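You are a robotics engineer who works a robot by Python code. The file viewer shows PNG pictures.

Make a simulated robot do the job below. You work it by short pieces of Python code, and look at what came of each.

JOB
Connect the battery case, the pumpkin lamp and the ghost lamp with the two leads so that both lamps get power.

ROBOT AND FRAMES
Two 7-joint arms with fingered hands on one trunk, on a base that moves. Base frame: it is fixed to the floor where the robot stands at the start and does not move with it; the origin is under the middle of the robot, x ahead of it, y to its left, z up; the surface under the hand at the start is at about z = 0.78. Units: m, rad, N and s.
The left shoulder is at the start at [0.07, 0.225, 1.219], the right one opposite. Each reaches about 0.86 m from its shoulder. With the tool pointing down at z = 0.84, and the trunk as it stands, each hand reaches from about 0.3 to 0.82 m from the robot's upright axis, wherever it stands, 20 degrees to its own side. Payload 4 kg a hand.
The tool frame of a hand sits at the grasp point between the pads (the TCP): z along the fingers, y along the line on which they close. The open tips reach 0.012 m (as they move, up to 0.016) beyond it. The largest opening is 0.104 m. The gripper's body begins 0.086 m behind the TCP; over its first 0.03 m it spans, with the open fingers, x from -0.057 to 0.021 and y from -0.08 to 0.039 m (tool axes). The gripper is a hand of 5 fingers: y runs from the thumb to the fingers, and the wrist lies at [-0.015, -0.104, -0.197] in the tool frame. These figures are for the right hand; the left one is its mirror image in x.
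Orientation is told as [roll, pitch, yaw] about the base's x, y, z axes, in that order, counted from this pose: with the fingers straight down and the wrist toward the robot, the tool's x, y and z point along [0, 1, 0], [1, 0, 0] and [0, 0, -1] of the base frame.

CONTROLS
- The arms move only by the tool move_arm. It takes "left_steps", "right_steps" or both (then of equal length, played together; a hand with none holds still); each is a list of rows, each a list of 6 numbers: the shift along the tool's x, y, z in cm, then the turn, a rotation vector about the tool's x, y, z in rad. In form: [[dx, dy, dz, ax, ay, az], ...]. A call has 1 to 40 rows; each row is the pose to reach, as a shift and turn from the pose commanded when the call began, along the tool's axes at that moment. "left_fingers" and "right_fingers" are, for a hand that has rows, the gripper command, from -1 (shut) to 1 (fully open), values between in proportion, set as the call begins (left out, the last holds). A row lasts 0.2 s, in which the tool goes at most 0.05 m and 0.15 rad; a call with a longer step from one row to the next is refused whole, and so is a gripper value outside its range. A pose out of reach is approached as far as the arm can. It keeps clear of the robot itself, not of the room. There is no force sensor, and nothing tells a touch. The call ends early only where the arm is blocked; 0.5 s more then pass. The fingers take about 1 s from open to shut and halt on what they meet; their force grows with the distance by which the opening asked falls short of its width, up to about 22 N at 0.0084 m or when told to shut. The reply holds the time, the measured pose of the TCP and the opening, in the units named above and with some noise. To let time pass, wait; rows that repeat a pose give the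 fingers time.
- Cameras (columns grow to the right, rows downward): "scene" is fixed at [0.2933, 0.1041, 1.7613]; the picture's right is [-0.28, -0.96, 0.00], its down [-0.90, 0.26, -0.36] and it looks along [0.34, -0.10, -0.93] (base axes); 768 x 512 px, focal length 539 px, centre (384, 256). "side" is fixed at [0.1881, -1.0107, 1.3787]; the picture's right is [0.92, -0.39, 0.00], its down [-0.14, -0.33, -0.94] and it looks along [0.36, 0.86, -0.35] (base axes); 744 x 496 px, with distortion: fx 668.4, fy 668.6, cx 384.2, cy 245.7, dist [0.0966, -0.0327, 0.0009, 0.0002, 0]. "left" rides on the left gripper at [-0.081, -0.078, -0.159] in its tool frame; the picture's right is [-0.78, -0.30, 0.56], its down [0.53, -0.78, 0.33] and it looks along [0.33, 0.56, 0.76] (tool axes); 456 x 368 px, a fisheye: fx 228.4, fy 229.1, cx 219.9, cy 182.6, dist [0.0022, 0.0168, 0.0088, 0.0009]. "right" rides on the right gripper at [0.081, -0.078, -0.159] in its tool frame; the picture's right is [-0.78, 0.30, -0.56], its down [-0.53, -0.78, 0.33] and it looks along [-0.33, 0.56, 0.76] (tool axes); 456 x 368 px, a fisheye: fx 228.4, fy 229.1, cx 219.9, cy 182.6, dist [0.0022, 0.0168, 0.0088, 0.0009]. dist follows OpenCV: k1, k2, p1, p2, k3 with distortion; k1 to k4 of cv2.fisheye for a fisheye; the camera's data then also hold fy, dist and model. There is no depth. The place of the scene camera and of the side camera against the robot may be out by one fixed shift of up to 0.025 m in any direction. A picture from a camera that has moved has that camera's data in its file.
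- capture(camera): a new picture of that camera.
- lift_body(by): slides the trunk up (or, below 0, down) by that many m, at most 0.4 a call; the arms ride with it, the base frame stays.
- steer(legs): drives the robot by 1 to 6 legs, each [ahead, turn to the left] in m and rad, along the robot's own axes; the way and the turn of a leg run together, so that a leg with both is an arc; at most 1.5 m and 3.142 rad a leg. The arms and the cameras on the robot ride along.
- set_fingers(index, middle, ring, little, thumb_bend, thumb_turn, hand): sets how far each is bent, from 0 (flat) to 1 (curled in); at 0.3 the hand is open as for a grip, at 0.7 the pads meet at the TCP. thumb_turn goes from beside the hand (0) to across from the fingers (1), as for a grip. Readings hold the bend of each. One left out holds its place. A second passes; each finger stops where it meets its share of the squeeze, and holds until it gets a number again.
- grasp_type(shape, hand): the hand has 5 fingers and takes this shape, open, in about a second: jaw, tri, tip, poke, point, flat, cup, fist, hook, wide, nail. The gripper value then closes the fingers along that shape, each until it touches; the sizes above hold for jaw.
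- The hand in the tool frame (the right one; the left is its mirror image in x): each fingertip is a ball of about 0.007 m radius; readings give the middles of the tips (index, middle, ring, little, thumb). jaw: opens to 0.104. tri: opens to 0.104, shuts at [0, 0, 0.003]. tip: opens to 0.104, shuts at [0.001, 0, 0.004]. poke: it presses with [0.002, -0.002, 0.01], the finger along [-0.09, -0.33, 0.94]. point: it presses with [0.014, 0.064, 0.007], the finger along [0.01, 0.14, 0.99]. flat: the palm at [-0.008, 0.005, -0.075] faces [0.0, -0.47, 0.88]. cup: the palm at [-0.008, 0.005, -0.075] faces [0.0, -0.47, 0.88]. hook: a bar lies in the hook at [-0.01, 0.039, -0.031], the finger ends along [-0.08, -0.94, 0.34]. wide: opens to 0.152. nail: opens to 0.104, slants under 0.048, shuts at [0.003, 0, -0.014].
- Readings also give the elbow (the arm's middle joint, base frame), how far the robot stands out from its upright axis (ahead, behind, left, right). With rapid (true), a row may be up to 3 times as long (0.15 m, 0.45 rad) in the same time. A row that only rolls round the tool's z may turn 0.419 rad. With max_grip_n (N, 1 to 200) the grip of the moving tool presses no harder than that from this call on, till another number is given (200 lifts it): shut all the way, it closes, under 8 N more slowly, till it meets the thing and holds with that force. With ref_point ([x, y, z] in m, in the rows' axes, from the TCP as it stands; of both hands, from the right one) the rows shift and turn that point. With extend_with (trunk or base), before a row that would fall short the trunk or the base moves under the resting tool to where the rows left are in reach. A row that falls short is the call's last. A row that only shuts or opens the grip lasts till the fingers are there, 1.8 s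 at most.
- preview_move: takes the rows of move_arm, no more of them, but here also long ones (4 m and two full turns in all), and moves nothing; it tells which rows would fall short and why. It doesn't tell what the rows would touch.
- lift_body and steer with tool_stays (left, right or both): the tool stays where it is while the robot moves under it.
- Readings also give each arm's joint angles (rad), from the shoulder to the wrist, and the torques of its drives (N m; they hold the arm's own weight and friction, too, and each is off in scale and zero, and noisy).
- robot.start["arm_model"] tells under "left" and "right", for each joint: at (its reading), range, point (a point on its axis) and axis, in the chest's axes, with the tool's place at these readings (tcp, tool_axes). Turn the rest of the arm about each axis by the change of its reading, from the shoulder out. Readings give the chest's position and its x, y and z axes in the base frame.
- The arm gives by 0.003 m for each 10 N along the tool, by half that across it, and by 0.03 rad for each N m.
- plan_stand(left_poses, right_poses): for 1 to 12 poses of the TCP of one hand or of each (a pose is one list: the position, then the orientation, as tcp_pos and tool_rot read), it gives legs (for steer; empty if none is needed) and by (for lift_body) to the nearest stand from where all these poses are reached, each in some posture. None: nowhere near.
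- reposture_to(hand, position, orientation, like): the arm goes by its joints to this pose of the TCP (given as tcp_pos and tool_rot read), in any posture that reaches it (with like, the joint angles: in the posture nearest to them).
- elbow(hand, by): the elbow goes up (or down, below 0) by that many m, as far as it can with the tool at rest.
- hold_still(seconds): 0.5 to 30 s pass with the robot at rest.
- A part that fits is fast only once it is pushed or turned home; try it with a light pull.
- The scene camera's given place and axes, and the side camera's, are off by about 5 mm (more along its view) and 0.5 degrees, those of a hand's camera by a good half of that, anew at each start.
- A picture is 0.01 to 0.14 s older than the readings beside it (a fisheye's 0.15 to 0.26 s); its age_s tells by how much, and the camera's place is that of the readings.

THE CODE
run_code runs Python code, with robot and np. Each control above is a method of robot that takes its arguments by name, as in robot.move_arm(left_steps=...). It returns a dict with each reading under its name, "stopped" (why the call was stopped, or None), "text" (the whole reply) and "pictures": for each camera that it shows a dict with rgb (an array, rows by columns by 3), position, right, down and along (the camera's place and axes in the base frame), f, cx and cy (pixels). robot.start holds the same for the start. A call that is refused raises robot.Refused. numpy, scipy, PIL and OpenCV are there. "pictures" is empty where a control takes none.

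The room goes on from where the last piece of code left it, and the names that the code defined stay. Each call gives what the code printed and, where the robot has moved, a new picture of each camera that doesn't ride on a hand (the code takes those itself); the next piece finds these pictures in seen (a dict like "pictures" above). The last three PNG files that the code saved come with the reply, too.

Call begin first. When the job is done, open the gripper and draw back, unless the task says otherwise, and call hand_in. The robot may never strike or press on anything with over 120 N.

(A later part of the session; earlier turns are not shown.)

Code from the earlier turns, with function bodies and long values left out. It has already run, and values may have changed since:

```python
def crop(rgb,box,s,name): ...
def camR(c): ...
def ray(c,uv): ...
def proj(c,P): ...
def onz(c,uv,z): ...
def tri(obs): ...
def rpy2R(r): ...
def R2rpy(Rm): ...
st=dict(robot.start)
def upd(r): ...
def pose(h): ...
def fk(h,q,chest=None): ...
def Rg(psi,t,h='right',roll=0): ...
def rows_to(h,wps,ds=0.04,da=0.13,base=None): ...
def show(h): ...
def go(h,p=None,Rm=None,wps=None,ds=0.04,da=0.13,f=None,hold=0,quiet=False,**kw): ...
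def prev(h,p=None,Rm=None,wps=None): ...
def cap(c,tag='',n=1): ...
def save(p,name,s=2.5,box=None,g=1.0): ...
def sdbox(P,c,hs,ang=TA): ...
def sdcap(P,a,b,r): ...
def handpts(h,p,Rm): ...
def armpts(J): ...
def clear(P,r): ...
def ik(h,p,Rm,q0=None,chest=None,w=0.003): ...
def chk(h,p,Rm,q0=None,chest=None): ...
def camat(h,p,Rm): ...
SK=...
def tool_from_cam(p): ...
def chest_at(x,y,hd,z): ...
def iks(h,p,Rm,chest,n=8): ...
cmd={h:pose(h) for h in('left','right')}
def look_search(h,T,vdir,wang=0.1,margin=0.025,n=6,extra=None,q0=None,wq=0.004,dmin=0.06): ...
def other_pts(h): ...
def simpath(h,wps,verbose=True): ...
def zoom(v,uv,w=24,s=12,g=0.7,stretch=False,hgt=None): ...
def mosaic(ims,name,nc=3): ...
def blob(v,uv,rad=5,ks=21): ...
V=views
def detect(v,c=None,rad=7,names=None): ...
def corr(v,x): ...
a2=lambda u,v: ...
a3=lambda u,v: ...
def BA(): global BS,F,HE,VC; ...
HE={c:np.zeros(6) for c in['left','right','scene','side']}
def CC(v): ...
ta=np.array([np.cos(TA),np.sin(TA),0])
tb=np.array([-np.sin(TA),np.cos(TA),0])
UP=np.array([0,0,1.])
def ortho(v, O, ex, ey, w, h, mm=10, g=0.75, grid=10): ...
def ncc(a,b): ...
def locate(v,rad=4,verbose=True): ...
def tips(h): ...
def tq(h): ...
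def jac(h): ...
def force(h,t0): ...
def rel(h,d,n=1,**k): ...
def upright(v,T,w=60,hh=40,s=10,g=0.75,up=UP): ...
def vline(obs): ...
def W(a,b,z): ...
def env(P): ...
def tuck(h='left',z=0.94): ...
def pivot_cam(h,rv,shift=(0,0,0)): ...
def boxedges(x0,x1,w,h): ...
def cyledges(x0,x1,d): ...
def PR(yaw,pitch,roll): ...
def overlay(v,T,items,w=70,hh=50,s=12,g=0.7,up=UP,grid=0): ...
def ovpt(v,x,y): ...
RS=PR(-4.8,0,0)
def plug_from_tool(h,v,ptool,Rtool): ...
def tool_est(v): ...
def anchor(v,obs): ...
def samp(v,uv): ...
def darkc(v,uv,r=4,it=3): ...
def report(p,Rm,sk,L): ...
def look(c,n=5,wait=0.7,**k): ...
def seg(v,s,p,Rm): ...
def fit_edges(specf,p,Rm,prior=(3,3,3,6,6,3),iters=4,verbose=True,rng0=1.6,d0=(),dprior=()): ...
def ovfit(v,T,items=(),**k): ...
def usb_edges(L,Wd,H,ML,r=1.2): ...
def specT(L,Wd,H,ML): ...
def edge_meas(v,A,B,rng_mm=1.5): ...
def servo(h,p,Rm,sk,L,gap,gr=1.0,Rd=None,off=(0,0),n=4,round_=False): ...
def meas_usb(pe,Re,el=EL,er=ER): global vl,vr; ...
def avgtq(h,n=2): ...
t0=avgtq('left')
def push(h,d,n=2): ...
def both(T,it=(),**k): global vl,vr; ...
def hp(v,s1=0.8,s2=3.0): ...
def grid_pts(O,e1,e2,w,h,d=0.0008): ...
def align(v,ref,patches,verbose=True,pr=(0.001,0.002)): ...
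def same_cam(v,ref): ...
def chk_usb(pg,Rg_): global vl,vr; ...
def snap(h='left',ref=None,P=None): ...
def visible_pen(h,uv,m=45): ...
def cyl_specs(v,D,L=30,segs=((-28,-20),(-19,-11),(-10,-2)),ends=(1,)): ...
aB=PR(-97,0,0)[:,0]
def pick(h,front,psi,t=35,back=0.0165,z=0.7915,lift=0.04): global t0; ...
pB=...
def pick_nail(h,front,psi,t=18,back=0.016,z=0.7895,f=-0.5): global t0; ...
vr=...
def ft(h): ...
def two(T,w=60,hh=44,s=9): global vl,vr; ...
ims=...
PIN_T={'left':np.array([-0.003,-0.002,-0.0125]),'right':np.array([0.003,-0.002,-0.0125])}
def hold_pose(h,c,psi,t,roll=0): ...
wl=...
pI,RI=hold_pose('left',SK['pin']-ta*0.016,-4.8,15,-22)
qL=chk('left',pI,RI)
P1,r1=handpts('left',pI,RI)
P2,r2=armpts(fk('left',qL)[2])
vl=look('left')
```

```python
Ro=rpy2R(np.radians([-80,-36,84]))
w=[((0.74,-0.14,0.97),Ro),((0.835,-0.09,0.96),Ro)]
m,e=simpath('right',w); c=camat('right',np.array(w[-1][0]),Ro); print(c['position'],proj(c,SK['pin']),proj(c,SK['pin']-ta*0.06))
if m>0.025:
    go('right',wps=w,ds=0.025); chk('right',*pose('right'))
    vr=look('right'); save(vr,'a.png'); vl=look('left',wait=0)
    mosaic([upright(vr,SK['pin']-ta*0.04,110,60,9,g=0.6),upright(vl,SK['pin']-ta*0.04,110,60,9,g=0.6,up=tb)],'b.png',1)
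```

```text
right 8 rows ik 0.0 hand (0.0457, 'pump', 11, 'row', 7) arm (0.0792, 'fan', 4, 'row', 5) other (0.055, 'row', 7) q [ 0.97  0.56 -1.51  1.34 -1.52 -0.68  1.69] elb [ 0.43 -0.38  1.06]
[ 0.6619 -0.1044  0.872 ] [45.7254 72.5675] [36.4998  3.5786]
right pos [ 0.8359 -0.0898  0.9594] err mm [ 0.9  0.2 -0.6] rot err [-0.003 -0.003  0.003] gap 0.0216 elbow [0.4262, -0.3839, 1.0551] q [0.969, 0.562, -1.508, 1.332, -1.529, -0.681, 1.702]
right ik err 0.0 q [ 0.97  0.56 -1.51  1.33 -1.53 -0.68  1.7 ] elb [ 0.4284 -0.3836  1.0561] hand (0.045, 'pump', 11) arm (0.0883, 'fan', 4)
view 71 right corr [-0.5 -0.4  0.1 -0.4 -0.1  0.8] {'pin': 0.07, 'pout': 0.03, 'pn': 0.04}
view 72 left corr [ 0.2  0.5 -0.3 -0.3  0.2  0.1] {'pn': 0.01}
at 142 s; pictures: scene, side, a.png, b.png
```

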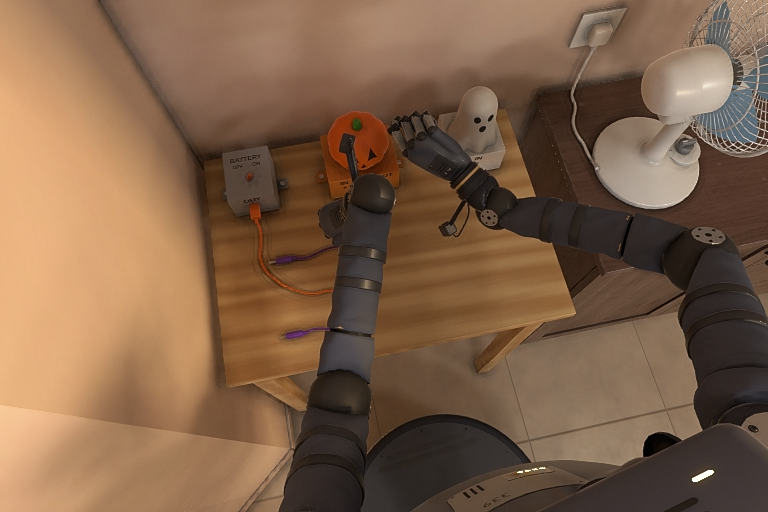

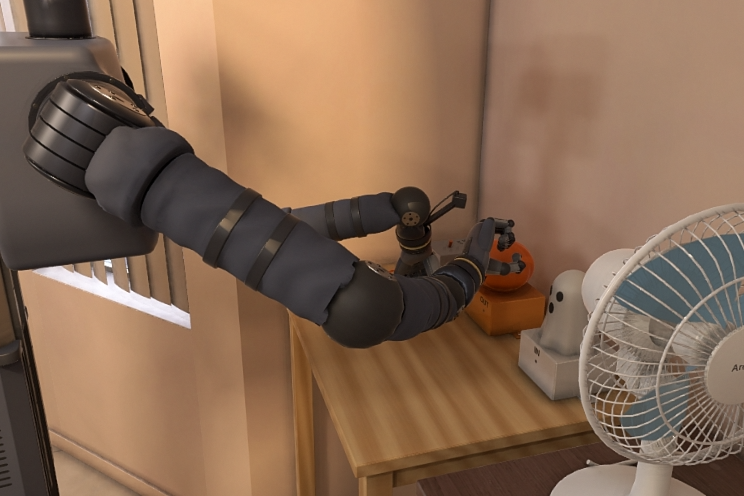

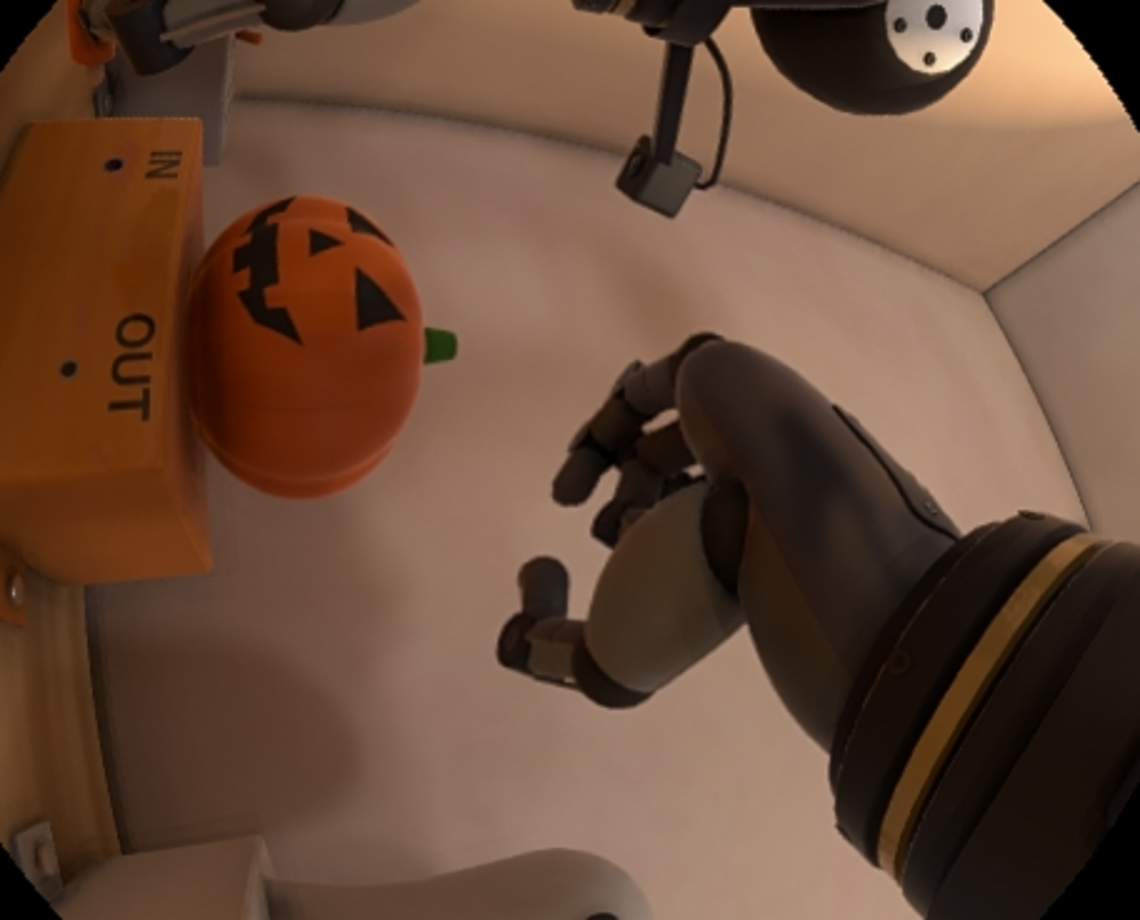

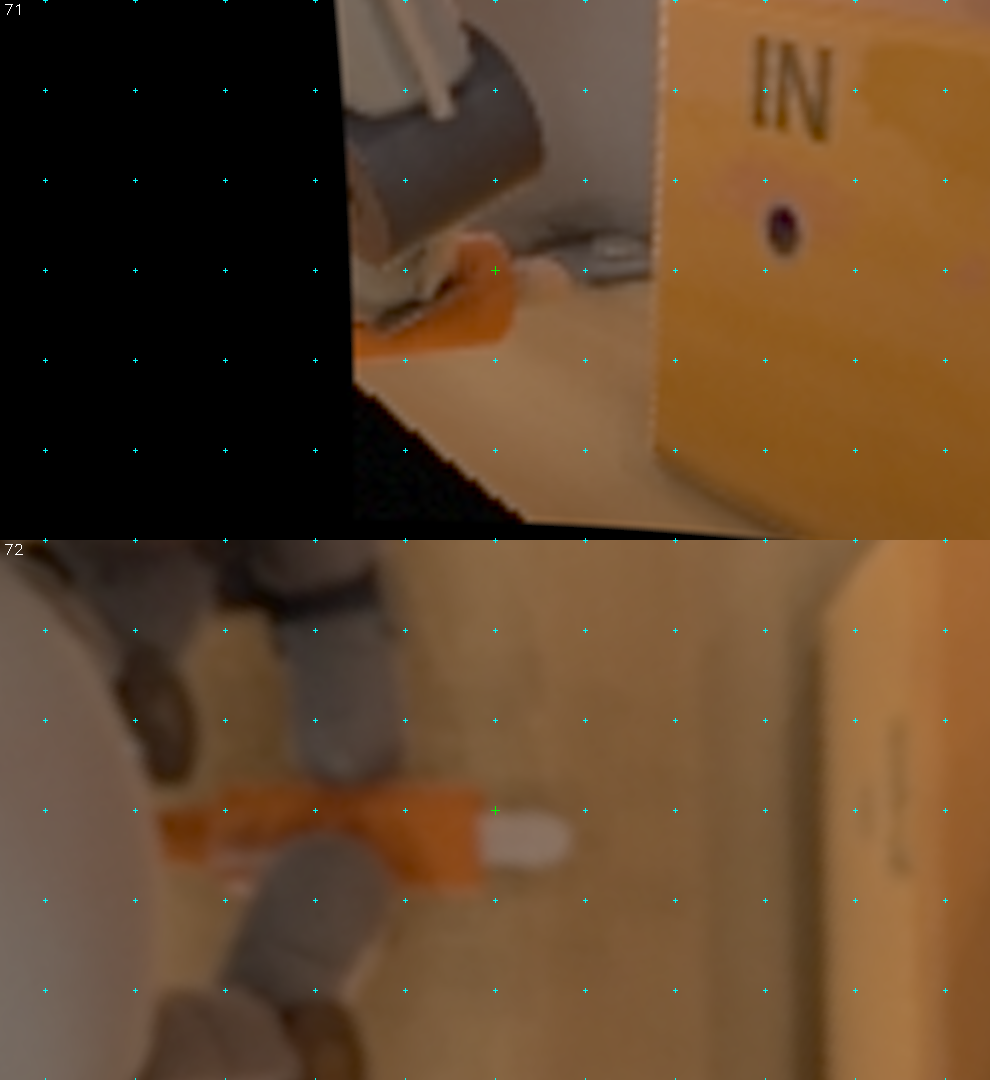

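```python
def cyl_model(D,L,d,l): return cyledges(-L,0,D)+cyledges(0,l,d)
def sock(d): 
    t=np.linspace(0,2*np.pi,25); return [np.c_[np.zeros(25),d/2*np.cos(t),d/2*np.sin(t)]]
rel('left',ta*0.017+tb*0.003+UP*0.001,n=4,hold=1); tuck(z=0.98)
vA=look('right'); vl=look('left',wait=0)
w=[pivot_cam('right',np.radians(22)*UP,(0.03,-0.045,0.0))]
m,e=simpath('right',w); c=camat('right',*w[-1]); print(c['position'],proj(c,SK['pin']),proj(c,SK['pin']-ta*0.06))
if m>0.025 and e<0.002:
    go('right',wps=w,hold=1,ds=0.02,da=0.08); vr=look('right',n=6)
T=SK['pin']-ta*0.025; it=[(sock(0.0064),SK['pin'],RS,(0,255,0))]
mosaic([overlay(vA,T,it,g=0.6),overlay(vr,T,it,g=0.6),overlay(vl,T,it,up=tb,g=0.6)],'b.png',2); save(vl,'a.png')
```

```text
left pos [0.77   0.0471 0.811 ] err mm [ 2.5 -0.7  0.8] rot err [-0.005  0.001 -0.002] gap 0.0033 elbow [0.4136, 0.1701, 0.9874] q [0.726, -0.141, -0.483, 1.035, -0.133, -1.613, 2.1]
elbow [0.4136, 0.1701, 0.9874] (0.1015, 'pump', 10)
view 73 right corr [-0.3 -0.3 -0.1 -0.6 -0.1  0.9] {'pin': 0.05, 'pout': 0.05, 'pn': 0.03}
view 74 left corr [-1.1  0.8  0.1 -0.5 -0.7  0.5] {'pn': 0.02}
right 4 rows ik 0.0 hand (0.0317, 'ghost', 1, 'row', 3) arm (0.05, 'ghost', 10, 'row', 3) other (0.054, 'row', 0) q [ 1.2   0.49 -1.86  1.02 -2.02 -0.86  2.52] elb [ 0.47 -0.36  1.1 ]
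[ 0.6919 -0.1494  0.872 ] [ 49.8269 109.5472] [45.7522 43.022 ]
right pos [ 0.8457 -0.0714  0.9591] err mm [-1.3 -0.2 -0.9] rot err [ 0.002 -0.002  0.001] gap 0.0216 elbow [0.4628, -0.3657, 1.1027] q [1.185, 0.499, -1.831, 1.026, -2.056, -0.85, 2.531]
view 75 right corr [ 0.1  0.  -1.3  0.1  0.6  0.6] {'pin': 0.13, 'pout': 0.16, 'pn': 0.06}
at 146 s; pictures: scene, side, b.png, a.png
```

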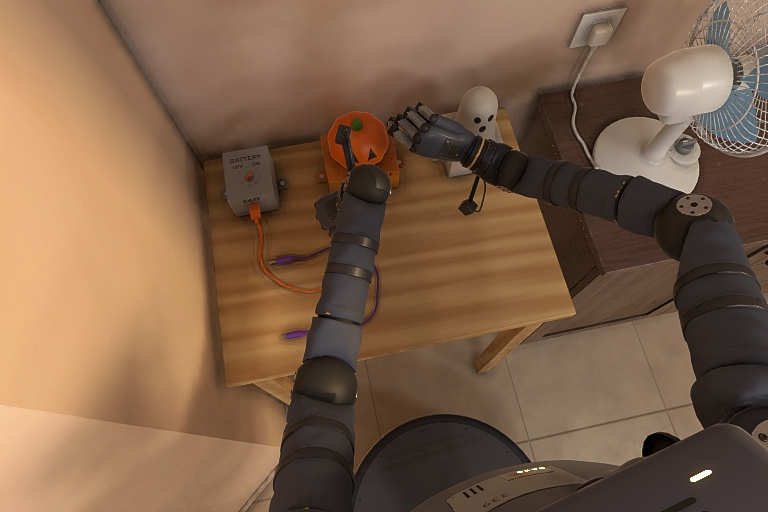

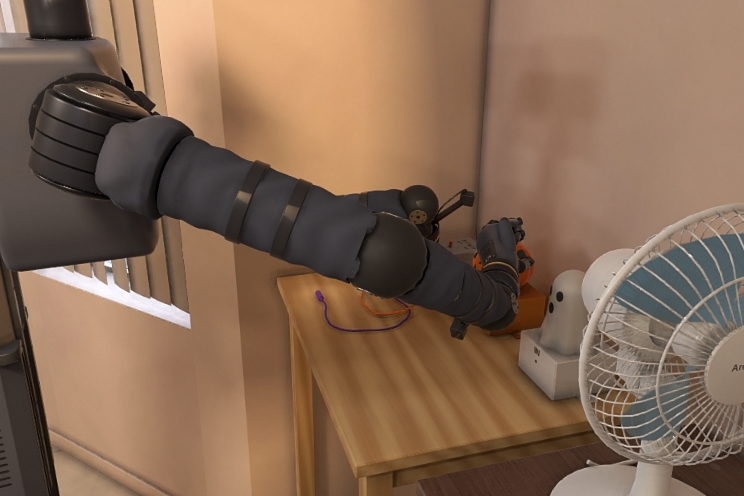

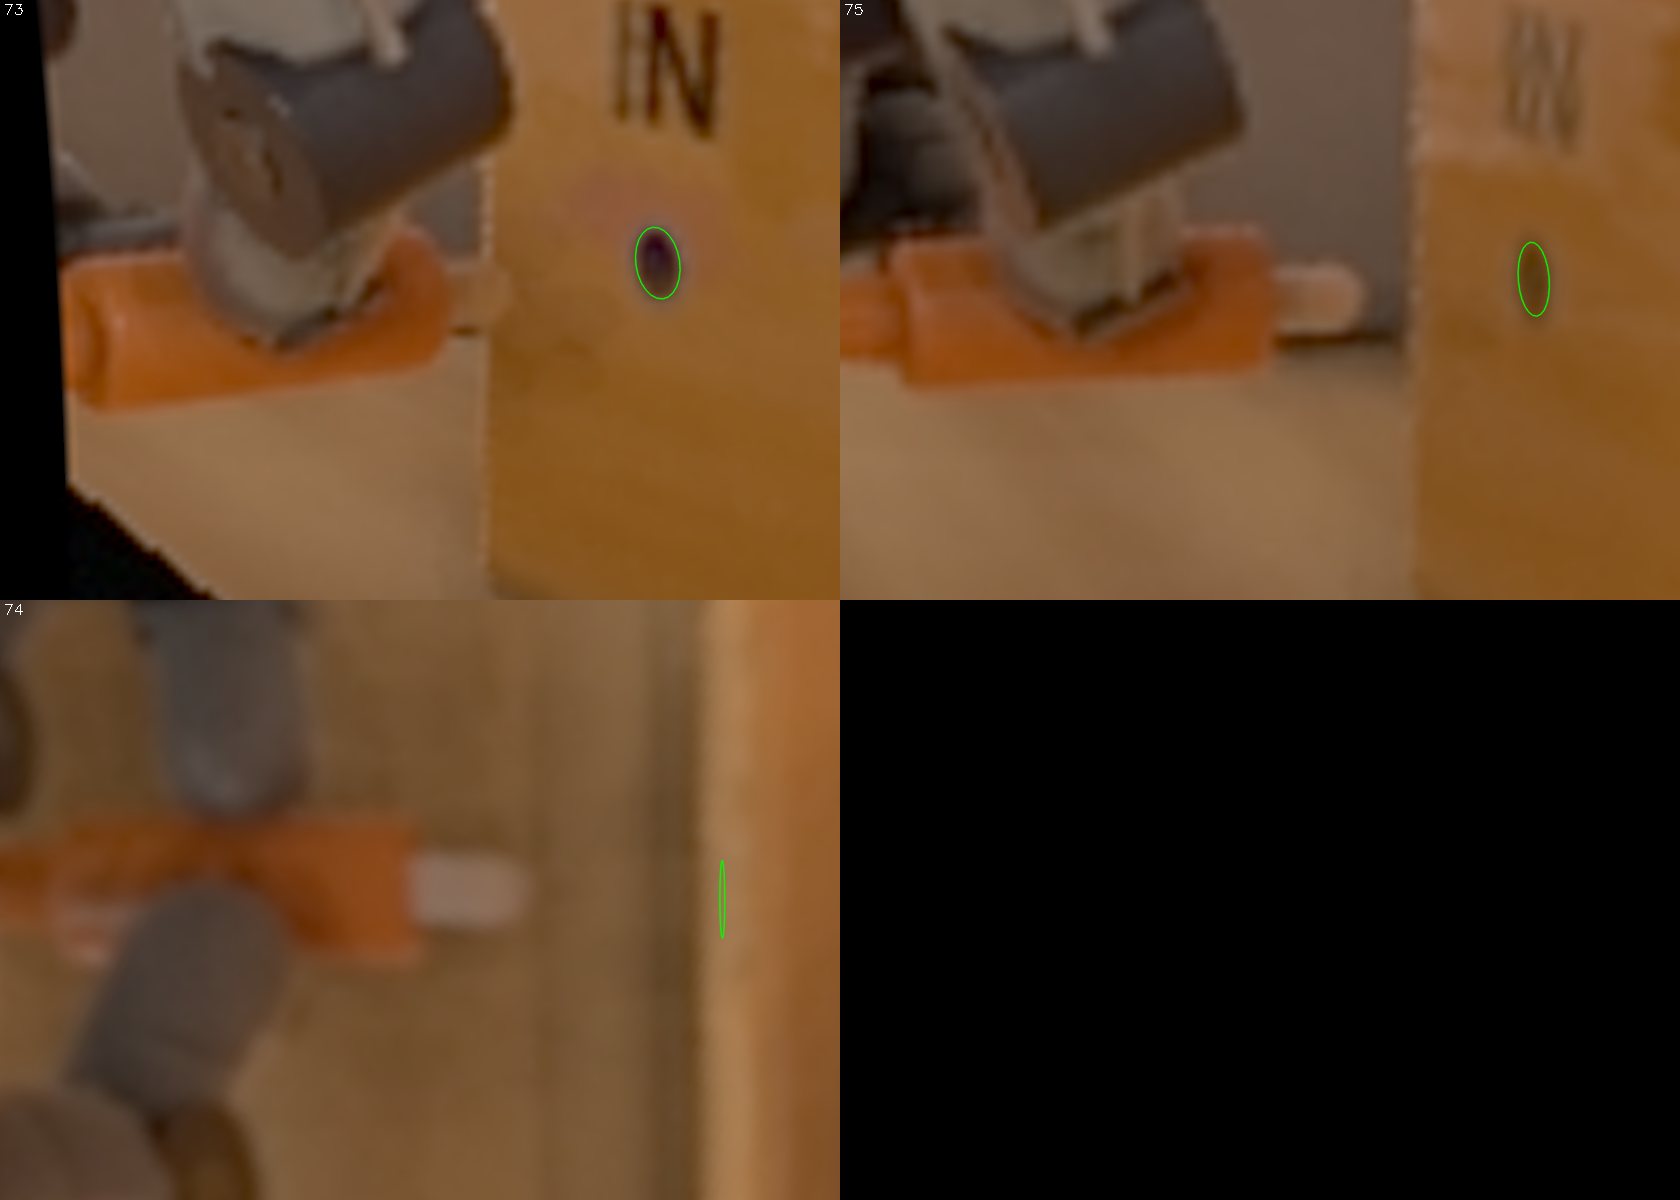

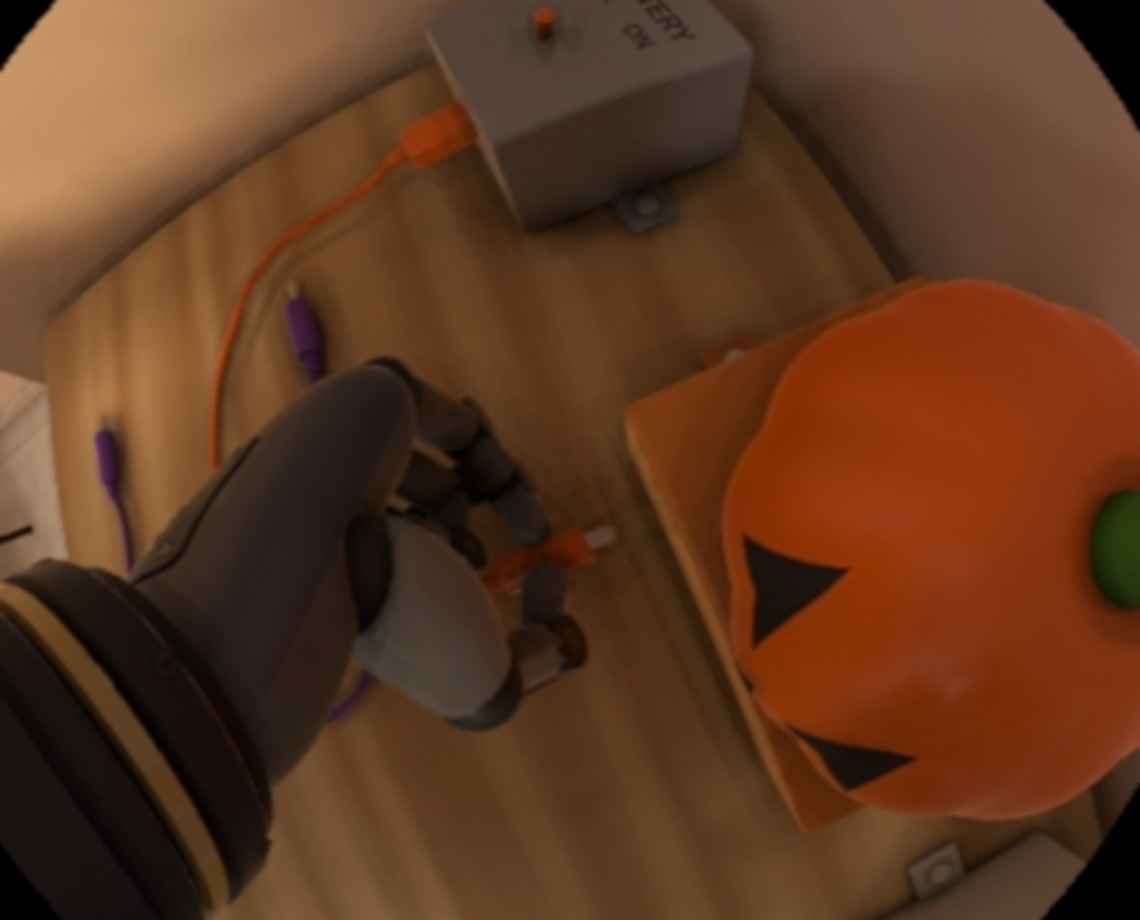

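```python
def cy(a,b,r,sd_): return ('cyl',a,b,r,sd_)
def tipend(l): return ('end',l,0.8,1)
D_=6.0
c=CC(vr); a=ta; n_=np.cross(a,SK['pin']-c['position']); sR=1 if n_[2]>0 else -1   # +sR = upper side in right views
c=CC(vl); n_=np.cross(a,SK['pin']-c['position']); sL=1 if n_@tb>0 else -1           # +sL = left side in the left view
def specB(l,dm):
    SR=[cy(-28,-20,D_,-sR),cy(-19,-11,D_,-sR),cy(-10,-2,D_,-sR),cy(-28,-23,D_,sR),cy(-6,-2,D_,sR),('end',0,D_,1),cy(3.5,7,dm,sR),cy(3.5,7,dm,-sR),tipend(l)]
    SA=[cy(-28,-20,D_,-sR),cy(-19,-11,D_,-sR),cy(-10,-2,D_,-sR),cy(-29,-22,D_,sR),('end',0,D_,1)]
    SL=[cy(-28,-22,D_,sL),cy(-7,-2,D_,sL),cy(-7,-2,D_,-sL),('end',0,D_,1),cy(2,6.5,dm,1),cy(2,6.5,dm,-1),tipend(l)]
    return [(vr,SR),(vA,SA),(vl,SL)]
pg=SK['pin']-ta*0.0255+tb*0.0007-UP*0.0005
for sel in ((0,1,2),(0,1)):
    p,Rm=fit_edges(lambda l,dm:[specB(l,dm)[i] for i in sel],pg,RS,prior=(3,3,3,0.01,4,4),d0=(9.5,2.75),dprior=(1,0.3)); report(p,Rm,'pin',0.0095)
    if len(sel)==3:
        pb3,Rb3=p,Rm; mosaic([ovfit(vA,T,it,g=0.6),ovfit(vr,T,it,g=0.6),ovfit(vl,T,it,up=tb,g=0.6)],'b.png',2)
# anchor of the top view from the table marks
PP=[grid_pts(W(0.853,0.236,0.785),tb,ta,0.014,0.022),grid_pts(W(0.853,-0.093,0.785),tb,ta,0.016,0.022)]
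x_=VC[vl['id']].copy(); print(x_*1000)
align(vl,V[15],PP[1:]); print(RS.T@(onz(CC(vl),proj(corr(vl,HE['left']+x_),SK['pin']),SK['pin'][2])-SK['pin'])*1000)
align(vl,V[28],PP[:1]); print(RS.T@(onz(CC(vl),proj(corr(vl,HE['left']+x_),SK['pin']),SK['pin'][2])-SK['pin'])*1000)
VC[vl['id']]=x_
```

```text
res px [ 0.14 -0.1   0.07  0.14  1.01 -0.3  -0.04  0.04 -0.19  0.06 -0.08 -0.37 -0.13 -0.09 -0.11 -0.42  0.28  0.55 -0.01 -0.05  0.14] 
sd [0.25 0.13 0.12 0.01 0.43 0.91 0.31 0.1 ] dims [9.51 2.81]
tip vs socket (along,left,up) mm [-15.96   0.82  -0.55] yaw,pitch-up,roll [-0.  -2.2 -0. ]
res px [ 0.1  -0.11  0.07  0.04  1.01  0.03 -0.03  0.02  0.01  0.11 -0.03 -0.3  -0.18 -0.05] 
sd [0.52 1.02 0.29 0.01 0.8  3.   0.5  0.15] dims [9.41 2.83]
tip vs socket (along,left,up) mm [-15.33   1.73  -0.79] yaw,pitch-up,roll [-0.  -2.1 -0. ]
[-1.0738  0.7907  0.0663 -0.4792 -0.6862  0.4838]
  ncc 0.768  align 74 [-1.3  1.4 -0.4  0.1 -0.1  1. ]
[-0.2819 -0.5412  0.    ]
  ncc 0.87  align 74 [-0.6  0.4  0.1 -0.  -0.5 -0.1]
[0.6799 0.2301 0.    ]
at 146 s; pictures: b.png
```

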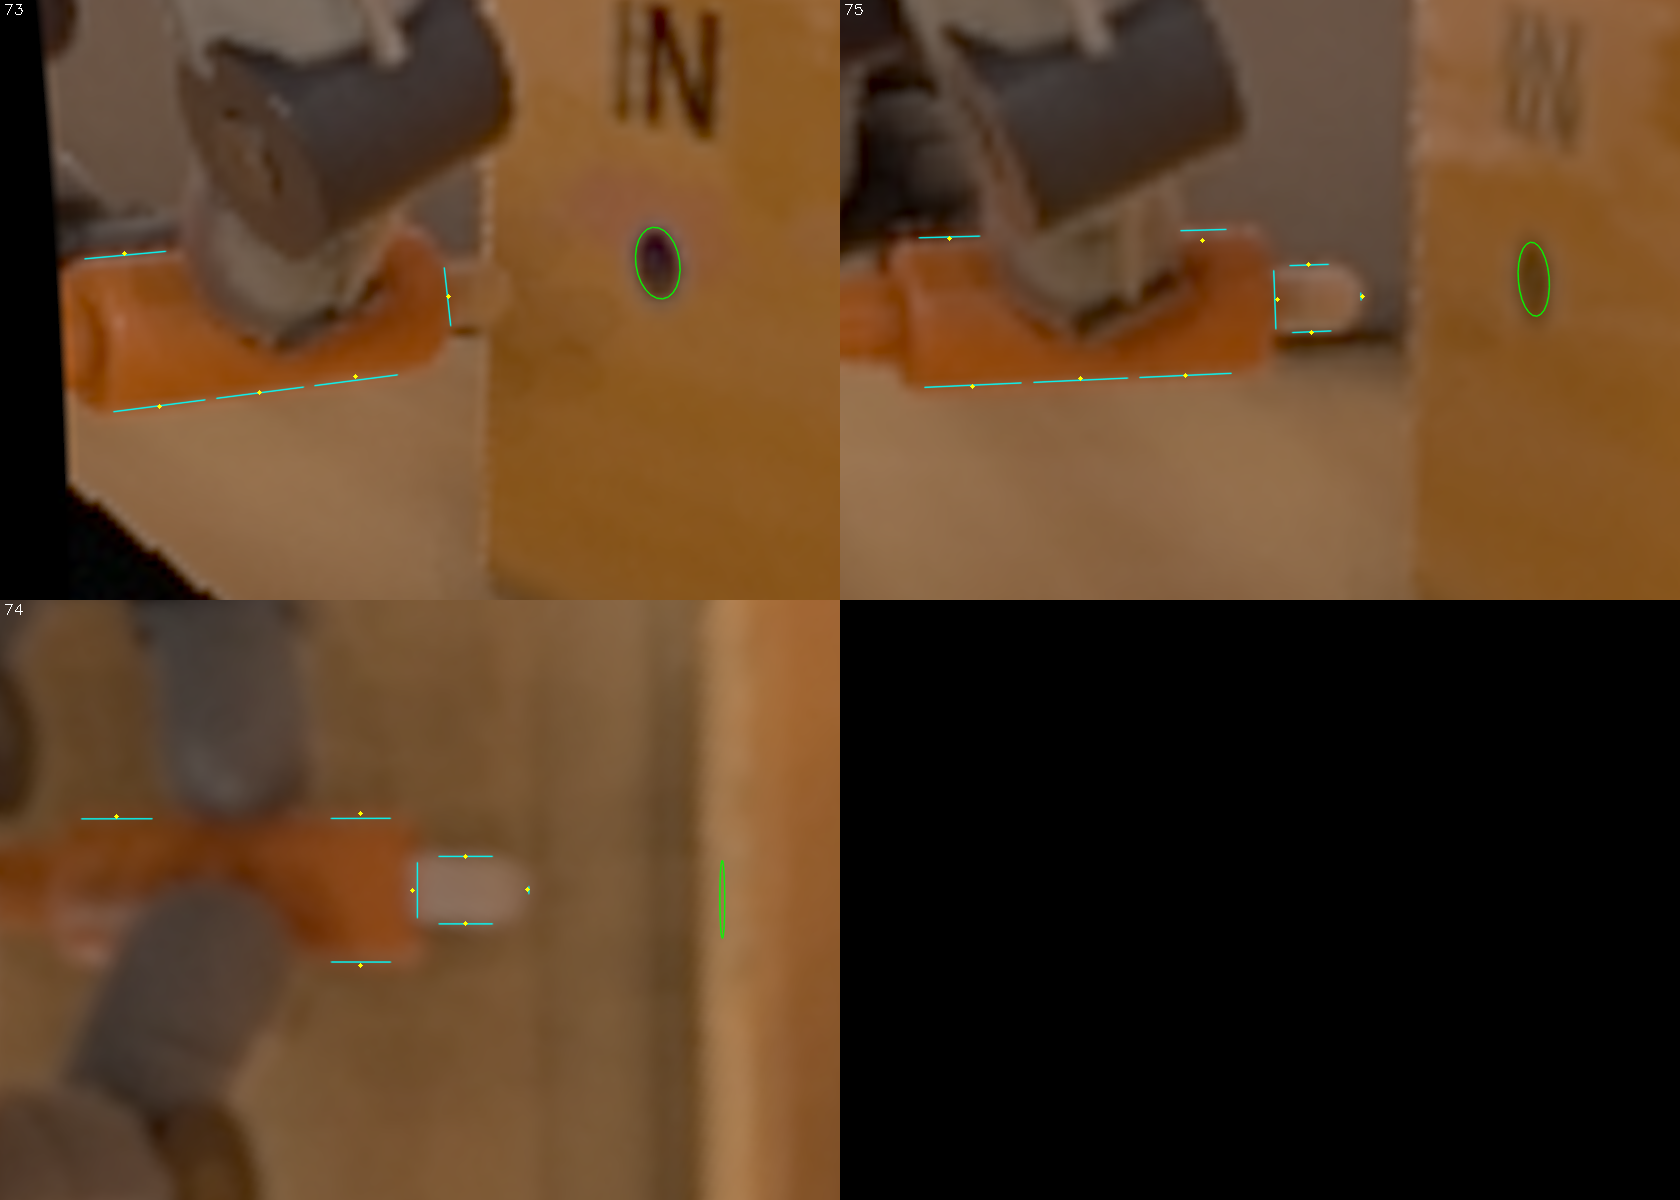

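```python
refL=vl; refR=vr
pe,Re=servo('left',pb3,Rb3,'pin',0.0095,0.004,gr=0.9,round_=True)
PP=[grid_pts(W(0.853,0.236,0.785),tb,ta,0.014,0.022),grid_pts(W(0.853,-0.093,0.785),tb,ta,0.016,0.022),grid_pts(W(0.88,0.275,0.849),tb,ta,0.03,0.03)]
def meas_b(pe,Re,tip=True):
    global vl,vr
    upd(robot.hold_still(seconds=0.7)); vl=cap('left',n=5); vr=cap('right',n=5)
    align(vl,refL,PP); same_cam(vr,refR); u=darkc(vr,proj(CC(vr),SK['pout']),4); print('right drift',u-proj(CC(vr),SK['pout']))
    sp=specB(9.5,2.8); sp=[sp[0],sp[2]]
    if not tip: sp=[(sp[0][0],sp[0][1][:6]),(sp[1][0],sp[1][1][:3])]
    p,Rm=fit_edges(sp,pe,Re,prior=(3,3,3,0.01,4,4)); report(p,Rm,'pin',0.0095)
    T=SK['pin']-ta*0.018
    mosaic([ovfit(vr,T,it,g=0.6),ovfit(vl,T,it,up=tb,g=0.6)],'b.png',2); return p,Rm
pb4,Rb4=meas_b(pe,Re); chk('left',*pose('left'))
```

```text
left pos [0.7811 0.0463 0.8117] err mm [1.4 0.4 1.9] rot err [-0.     0.    -0.001] gap 0.0033 elbow [0.4277, 0.1816, 0.9988] q [0.777, -0.093, -0.604, 0.993, -0.026, -1.566, 2.183]
  ncc 0.92  ncc 0.983  ncc 0.988  align 76 [-0.7  1.3  0.9 -0.1 -0.  -0. ]
right drift [ 0.2943 -0.0376]
res px [ 0.04  0.08 -0.03 -0.14  1.   -0.11 -0.28 -0.32 -0.38  0.03 -0.58  0.19  0.05 -0.1   0.13  0.18] 
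sd [0.17 0.14 0.25 0.01 0.78 0.73] dims []
tip vs socket (along,left,up) mm [-4.76  0.02  0.72] yaw,pitch-up,roll [-0.   0.7  0. ]
left ik err 0.0 q [ 0.78 -0.09 -0.6   0.99 -0.02 -1.56  2.18] elb [0.4298 0.1819 0.9969] hand (0.0142, 'table', 11) arm (0.0958, 'pump', 10)
at 148 s; pictures: scene, side, b.png
```

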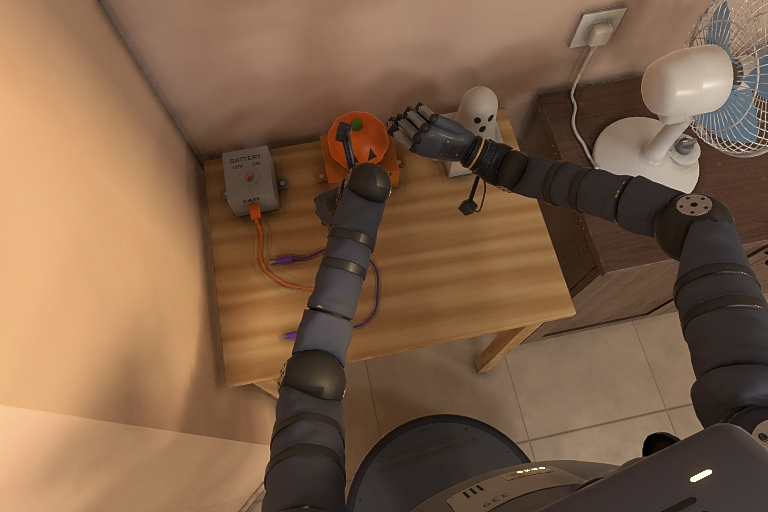

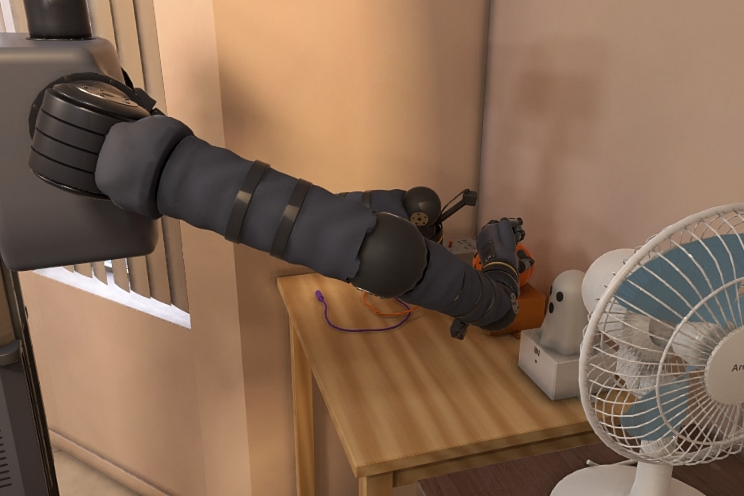

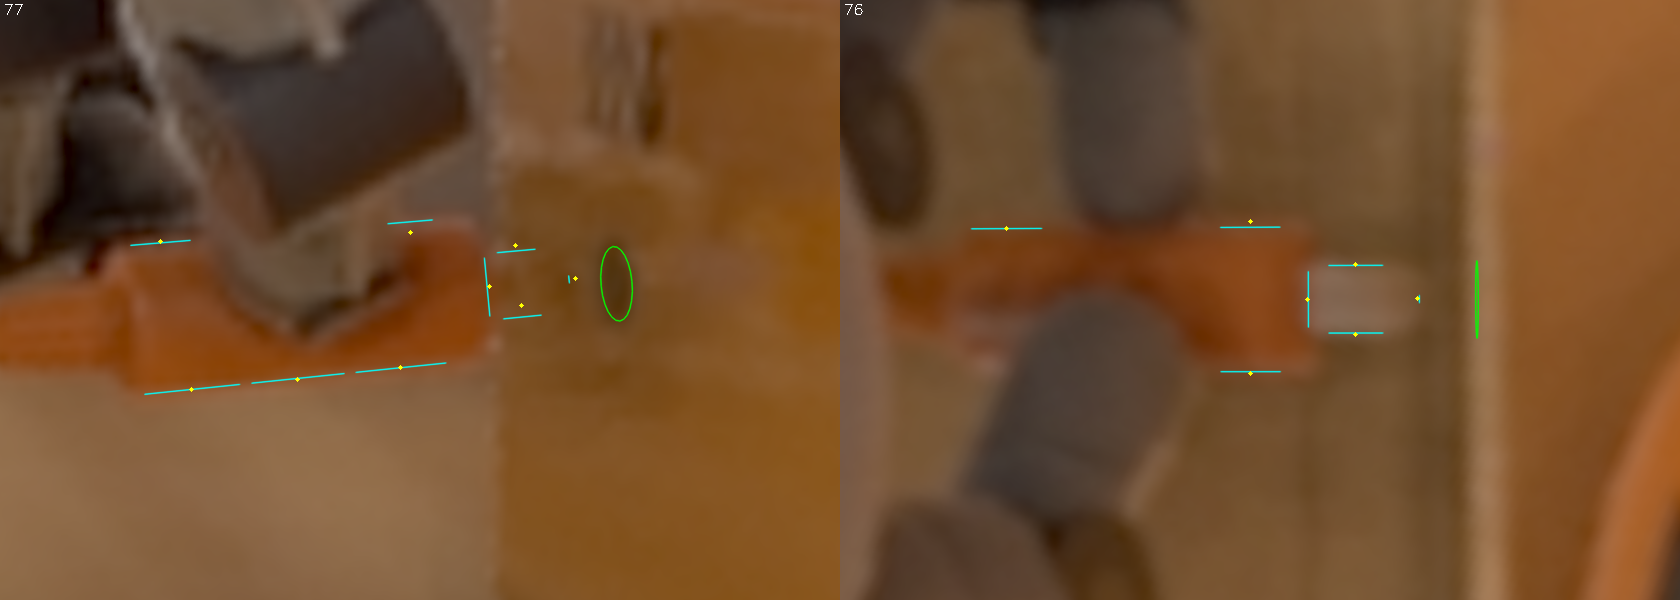

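```python
rel('left',ta*0.002-UP*0.0006,n=2,hold=1,quiet=True)
t0=avgtq('left'); pz=pose('left')[0]; cz=cmd['left'][0].copy()
def side_snap(c='right',ref=None,sk='pin',items=None):
    upd(robot.hold_still(seconds=0.5)); v=cap(c,n=4); same_cam(v,ref or refR); return overlay(v,SK[sk]-ta*0.015,items if items is not None else it,56,36,10,g=0.6)
ims=[]
for i in range(5):
    push('left',0.002)
    if i in(2,4): ims.append(side_snap())
    if (RS.T@force('left',t0))[0]<-8: ims.append(side_snap()); break
mosaic(ims,'b.png',3)
```

```text
cmd [2. 0. 0.] meas [0.5 0.4 0.3] F [-0.1  0.2 -0.1] tips [-0.0036, 0.0081, -0.0126] [-0.0026, -0.0133, -0.0146]
cmd [4. 0. 0.] meas [ 2.6 -0.5  0.2] F [-1.3  0.   0.3] tips [-0.0036, 0.0081, -0.0126] [-0.0028, -0.0132, -0.0139]
cmd [6. 0. 0.] meas [ 4.9 -1.4 -0.7] F [-2.8 -0.5  0.3] tips [-0.0036, 0.0081, -0.0126] [-0.0025, -0.0128, -0.014]
cmd [8. 0. 0.] meas [ 5.6  1.9 -1. ] F [-4.5 -0.9 -0.2] tips [-0.0036, 0.0081, -0.0126] [-0.0025, -0.0128, -0.014]
cmd [10.  0.  0.] meas [ 6.1 -0.2  0.5] F [-5.8 -0.4 -0.7] tips [-0.0036, 0.0081, -0.0126] [-0.0025, -0.0128, -0.014]
at 155 s; pictures: scene, side, b.png
```

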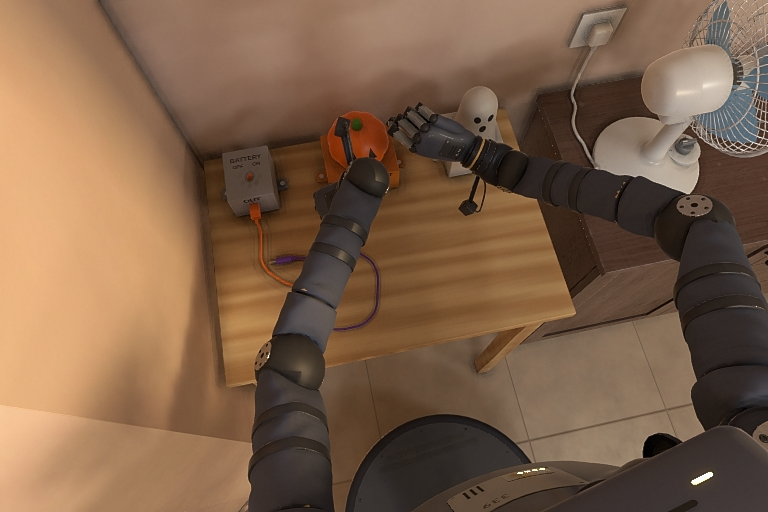

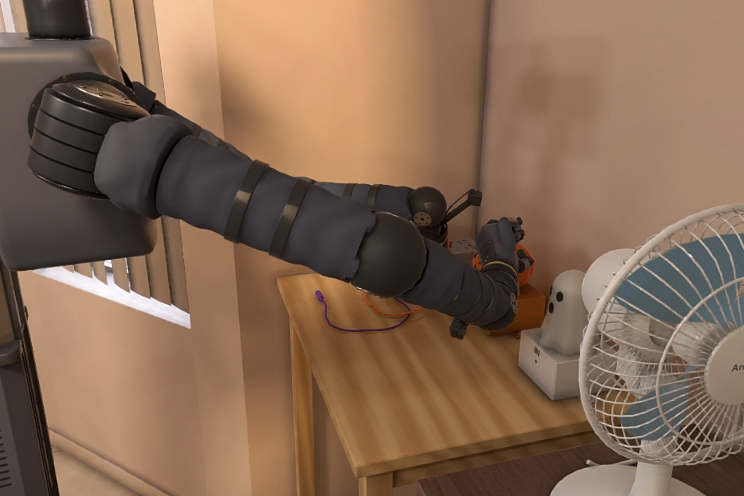

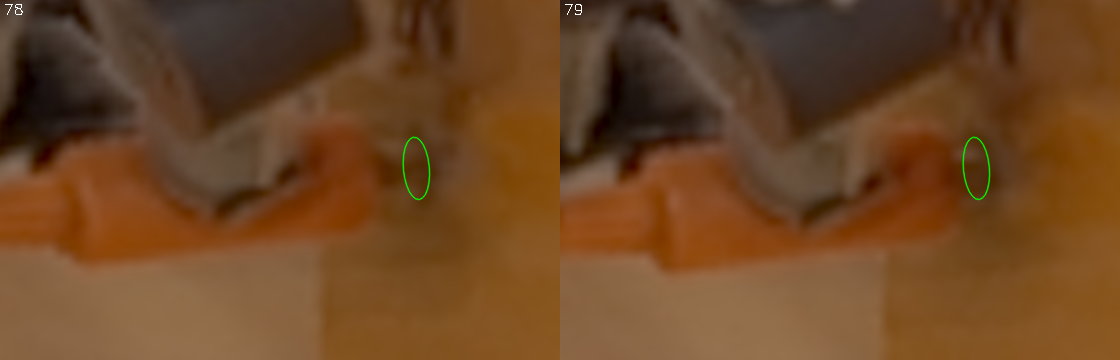

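```python
ims=[]
for i in range(4):
    push('left',0.002); ims.append(side_snap())
    if (RS.T@force('left',t0))[0]<-13: break
mosaic(ims,'b.png',2); print(st['left_elbow'],st['left_joint angles'])
vl=cap('left',n=3); save(vl,'a.png')
```

```text
cmd [12.  0.  0.] meas [ 8.7  0.3 -1.3] F [-8.4 -0.5 -0.8] tips [-0.0039, 0.0098, -0.0126] [-0.0009, -0.0124, -0.0143]
cmd [14.  0.  0.] meas [11.   0.8 -0.3] F [-10.2  -0.6  -0.3] tips [-0.0033, 0.0084, -0.0127] [-0.0002, -0.0127, -0.0147]
cmd [16.  0.  0.] meas [13.2 -0.1 -1.7] F [-8.6 -0.5 -0.1] tips [-0.0033, 0.0084, -0.0127] [-0.0013, -0.0118, -0.0135]
cmd [18.  0.  0.] meas [14.3 -0.3 -1.2] F [-11.   -0.6   0.3] tips [-0.0033, 0.0084, -0.0127] [-0.0013, -0.0118, -0.0135]
[0.4641, 0.2, 1.0379] [0.941, -0.021, -0.922, 0.85, 0.3, -1.475, 2.33]
at 160 s; pictures: scene, side, b.png, a.png
```

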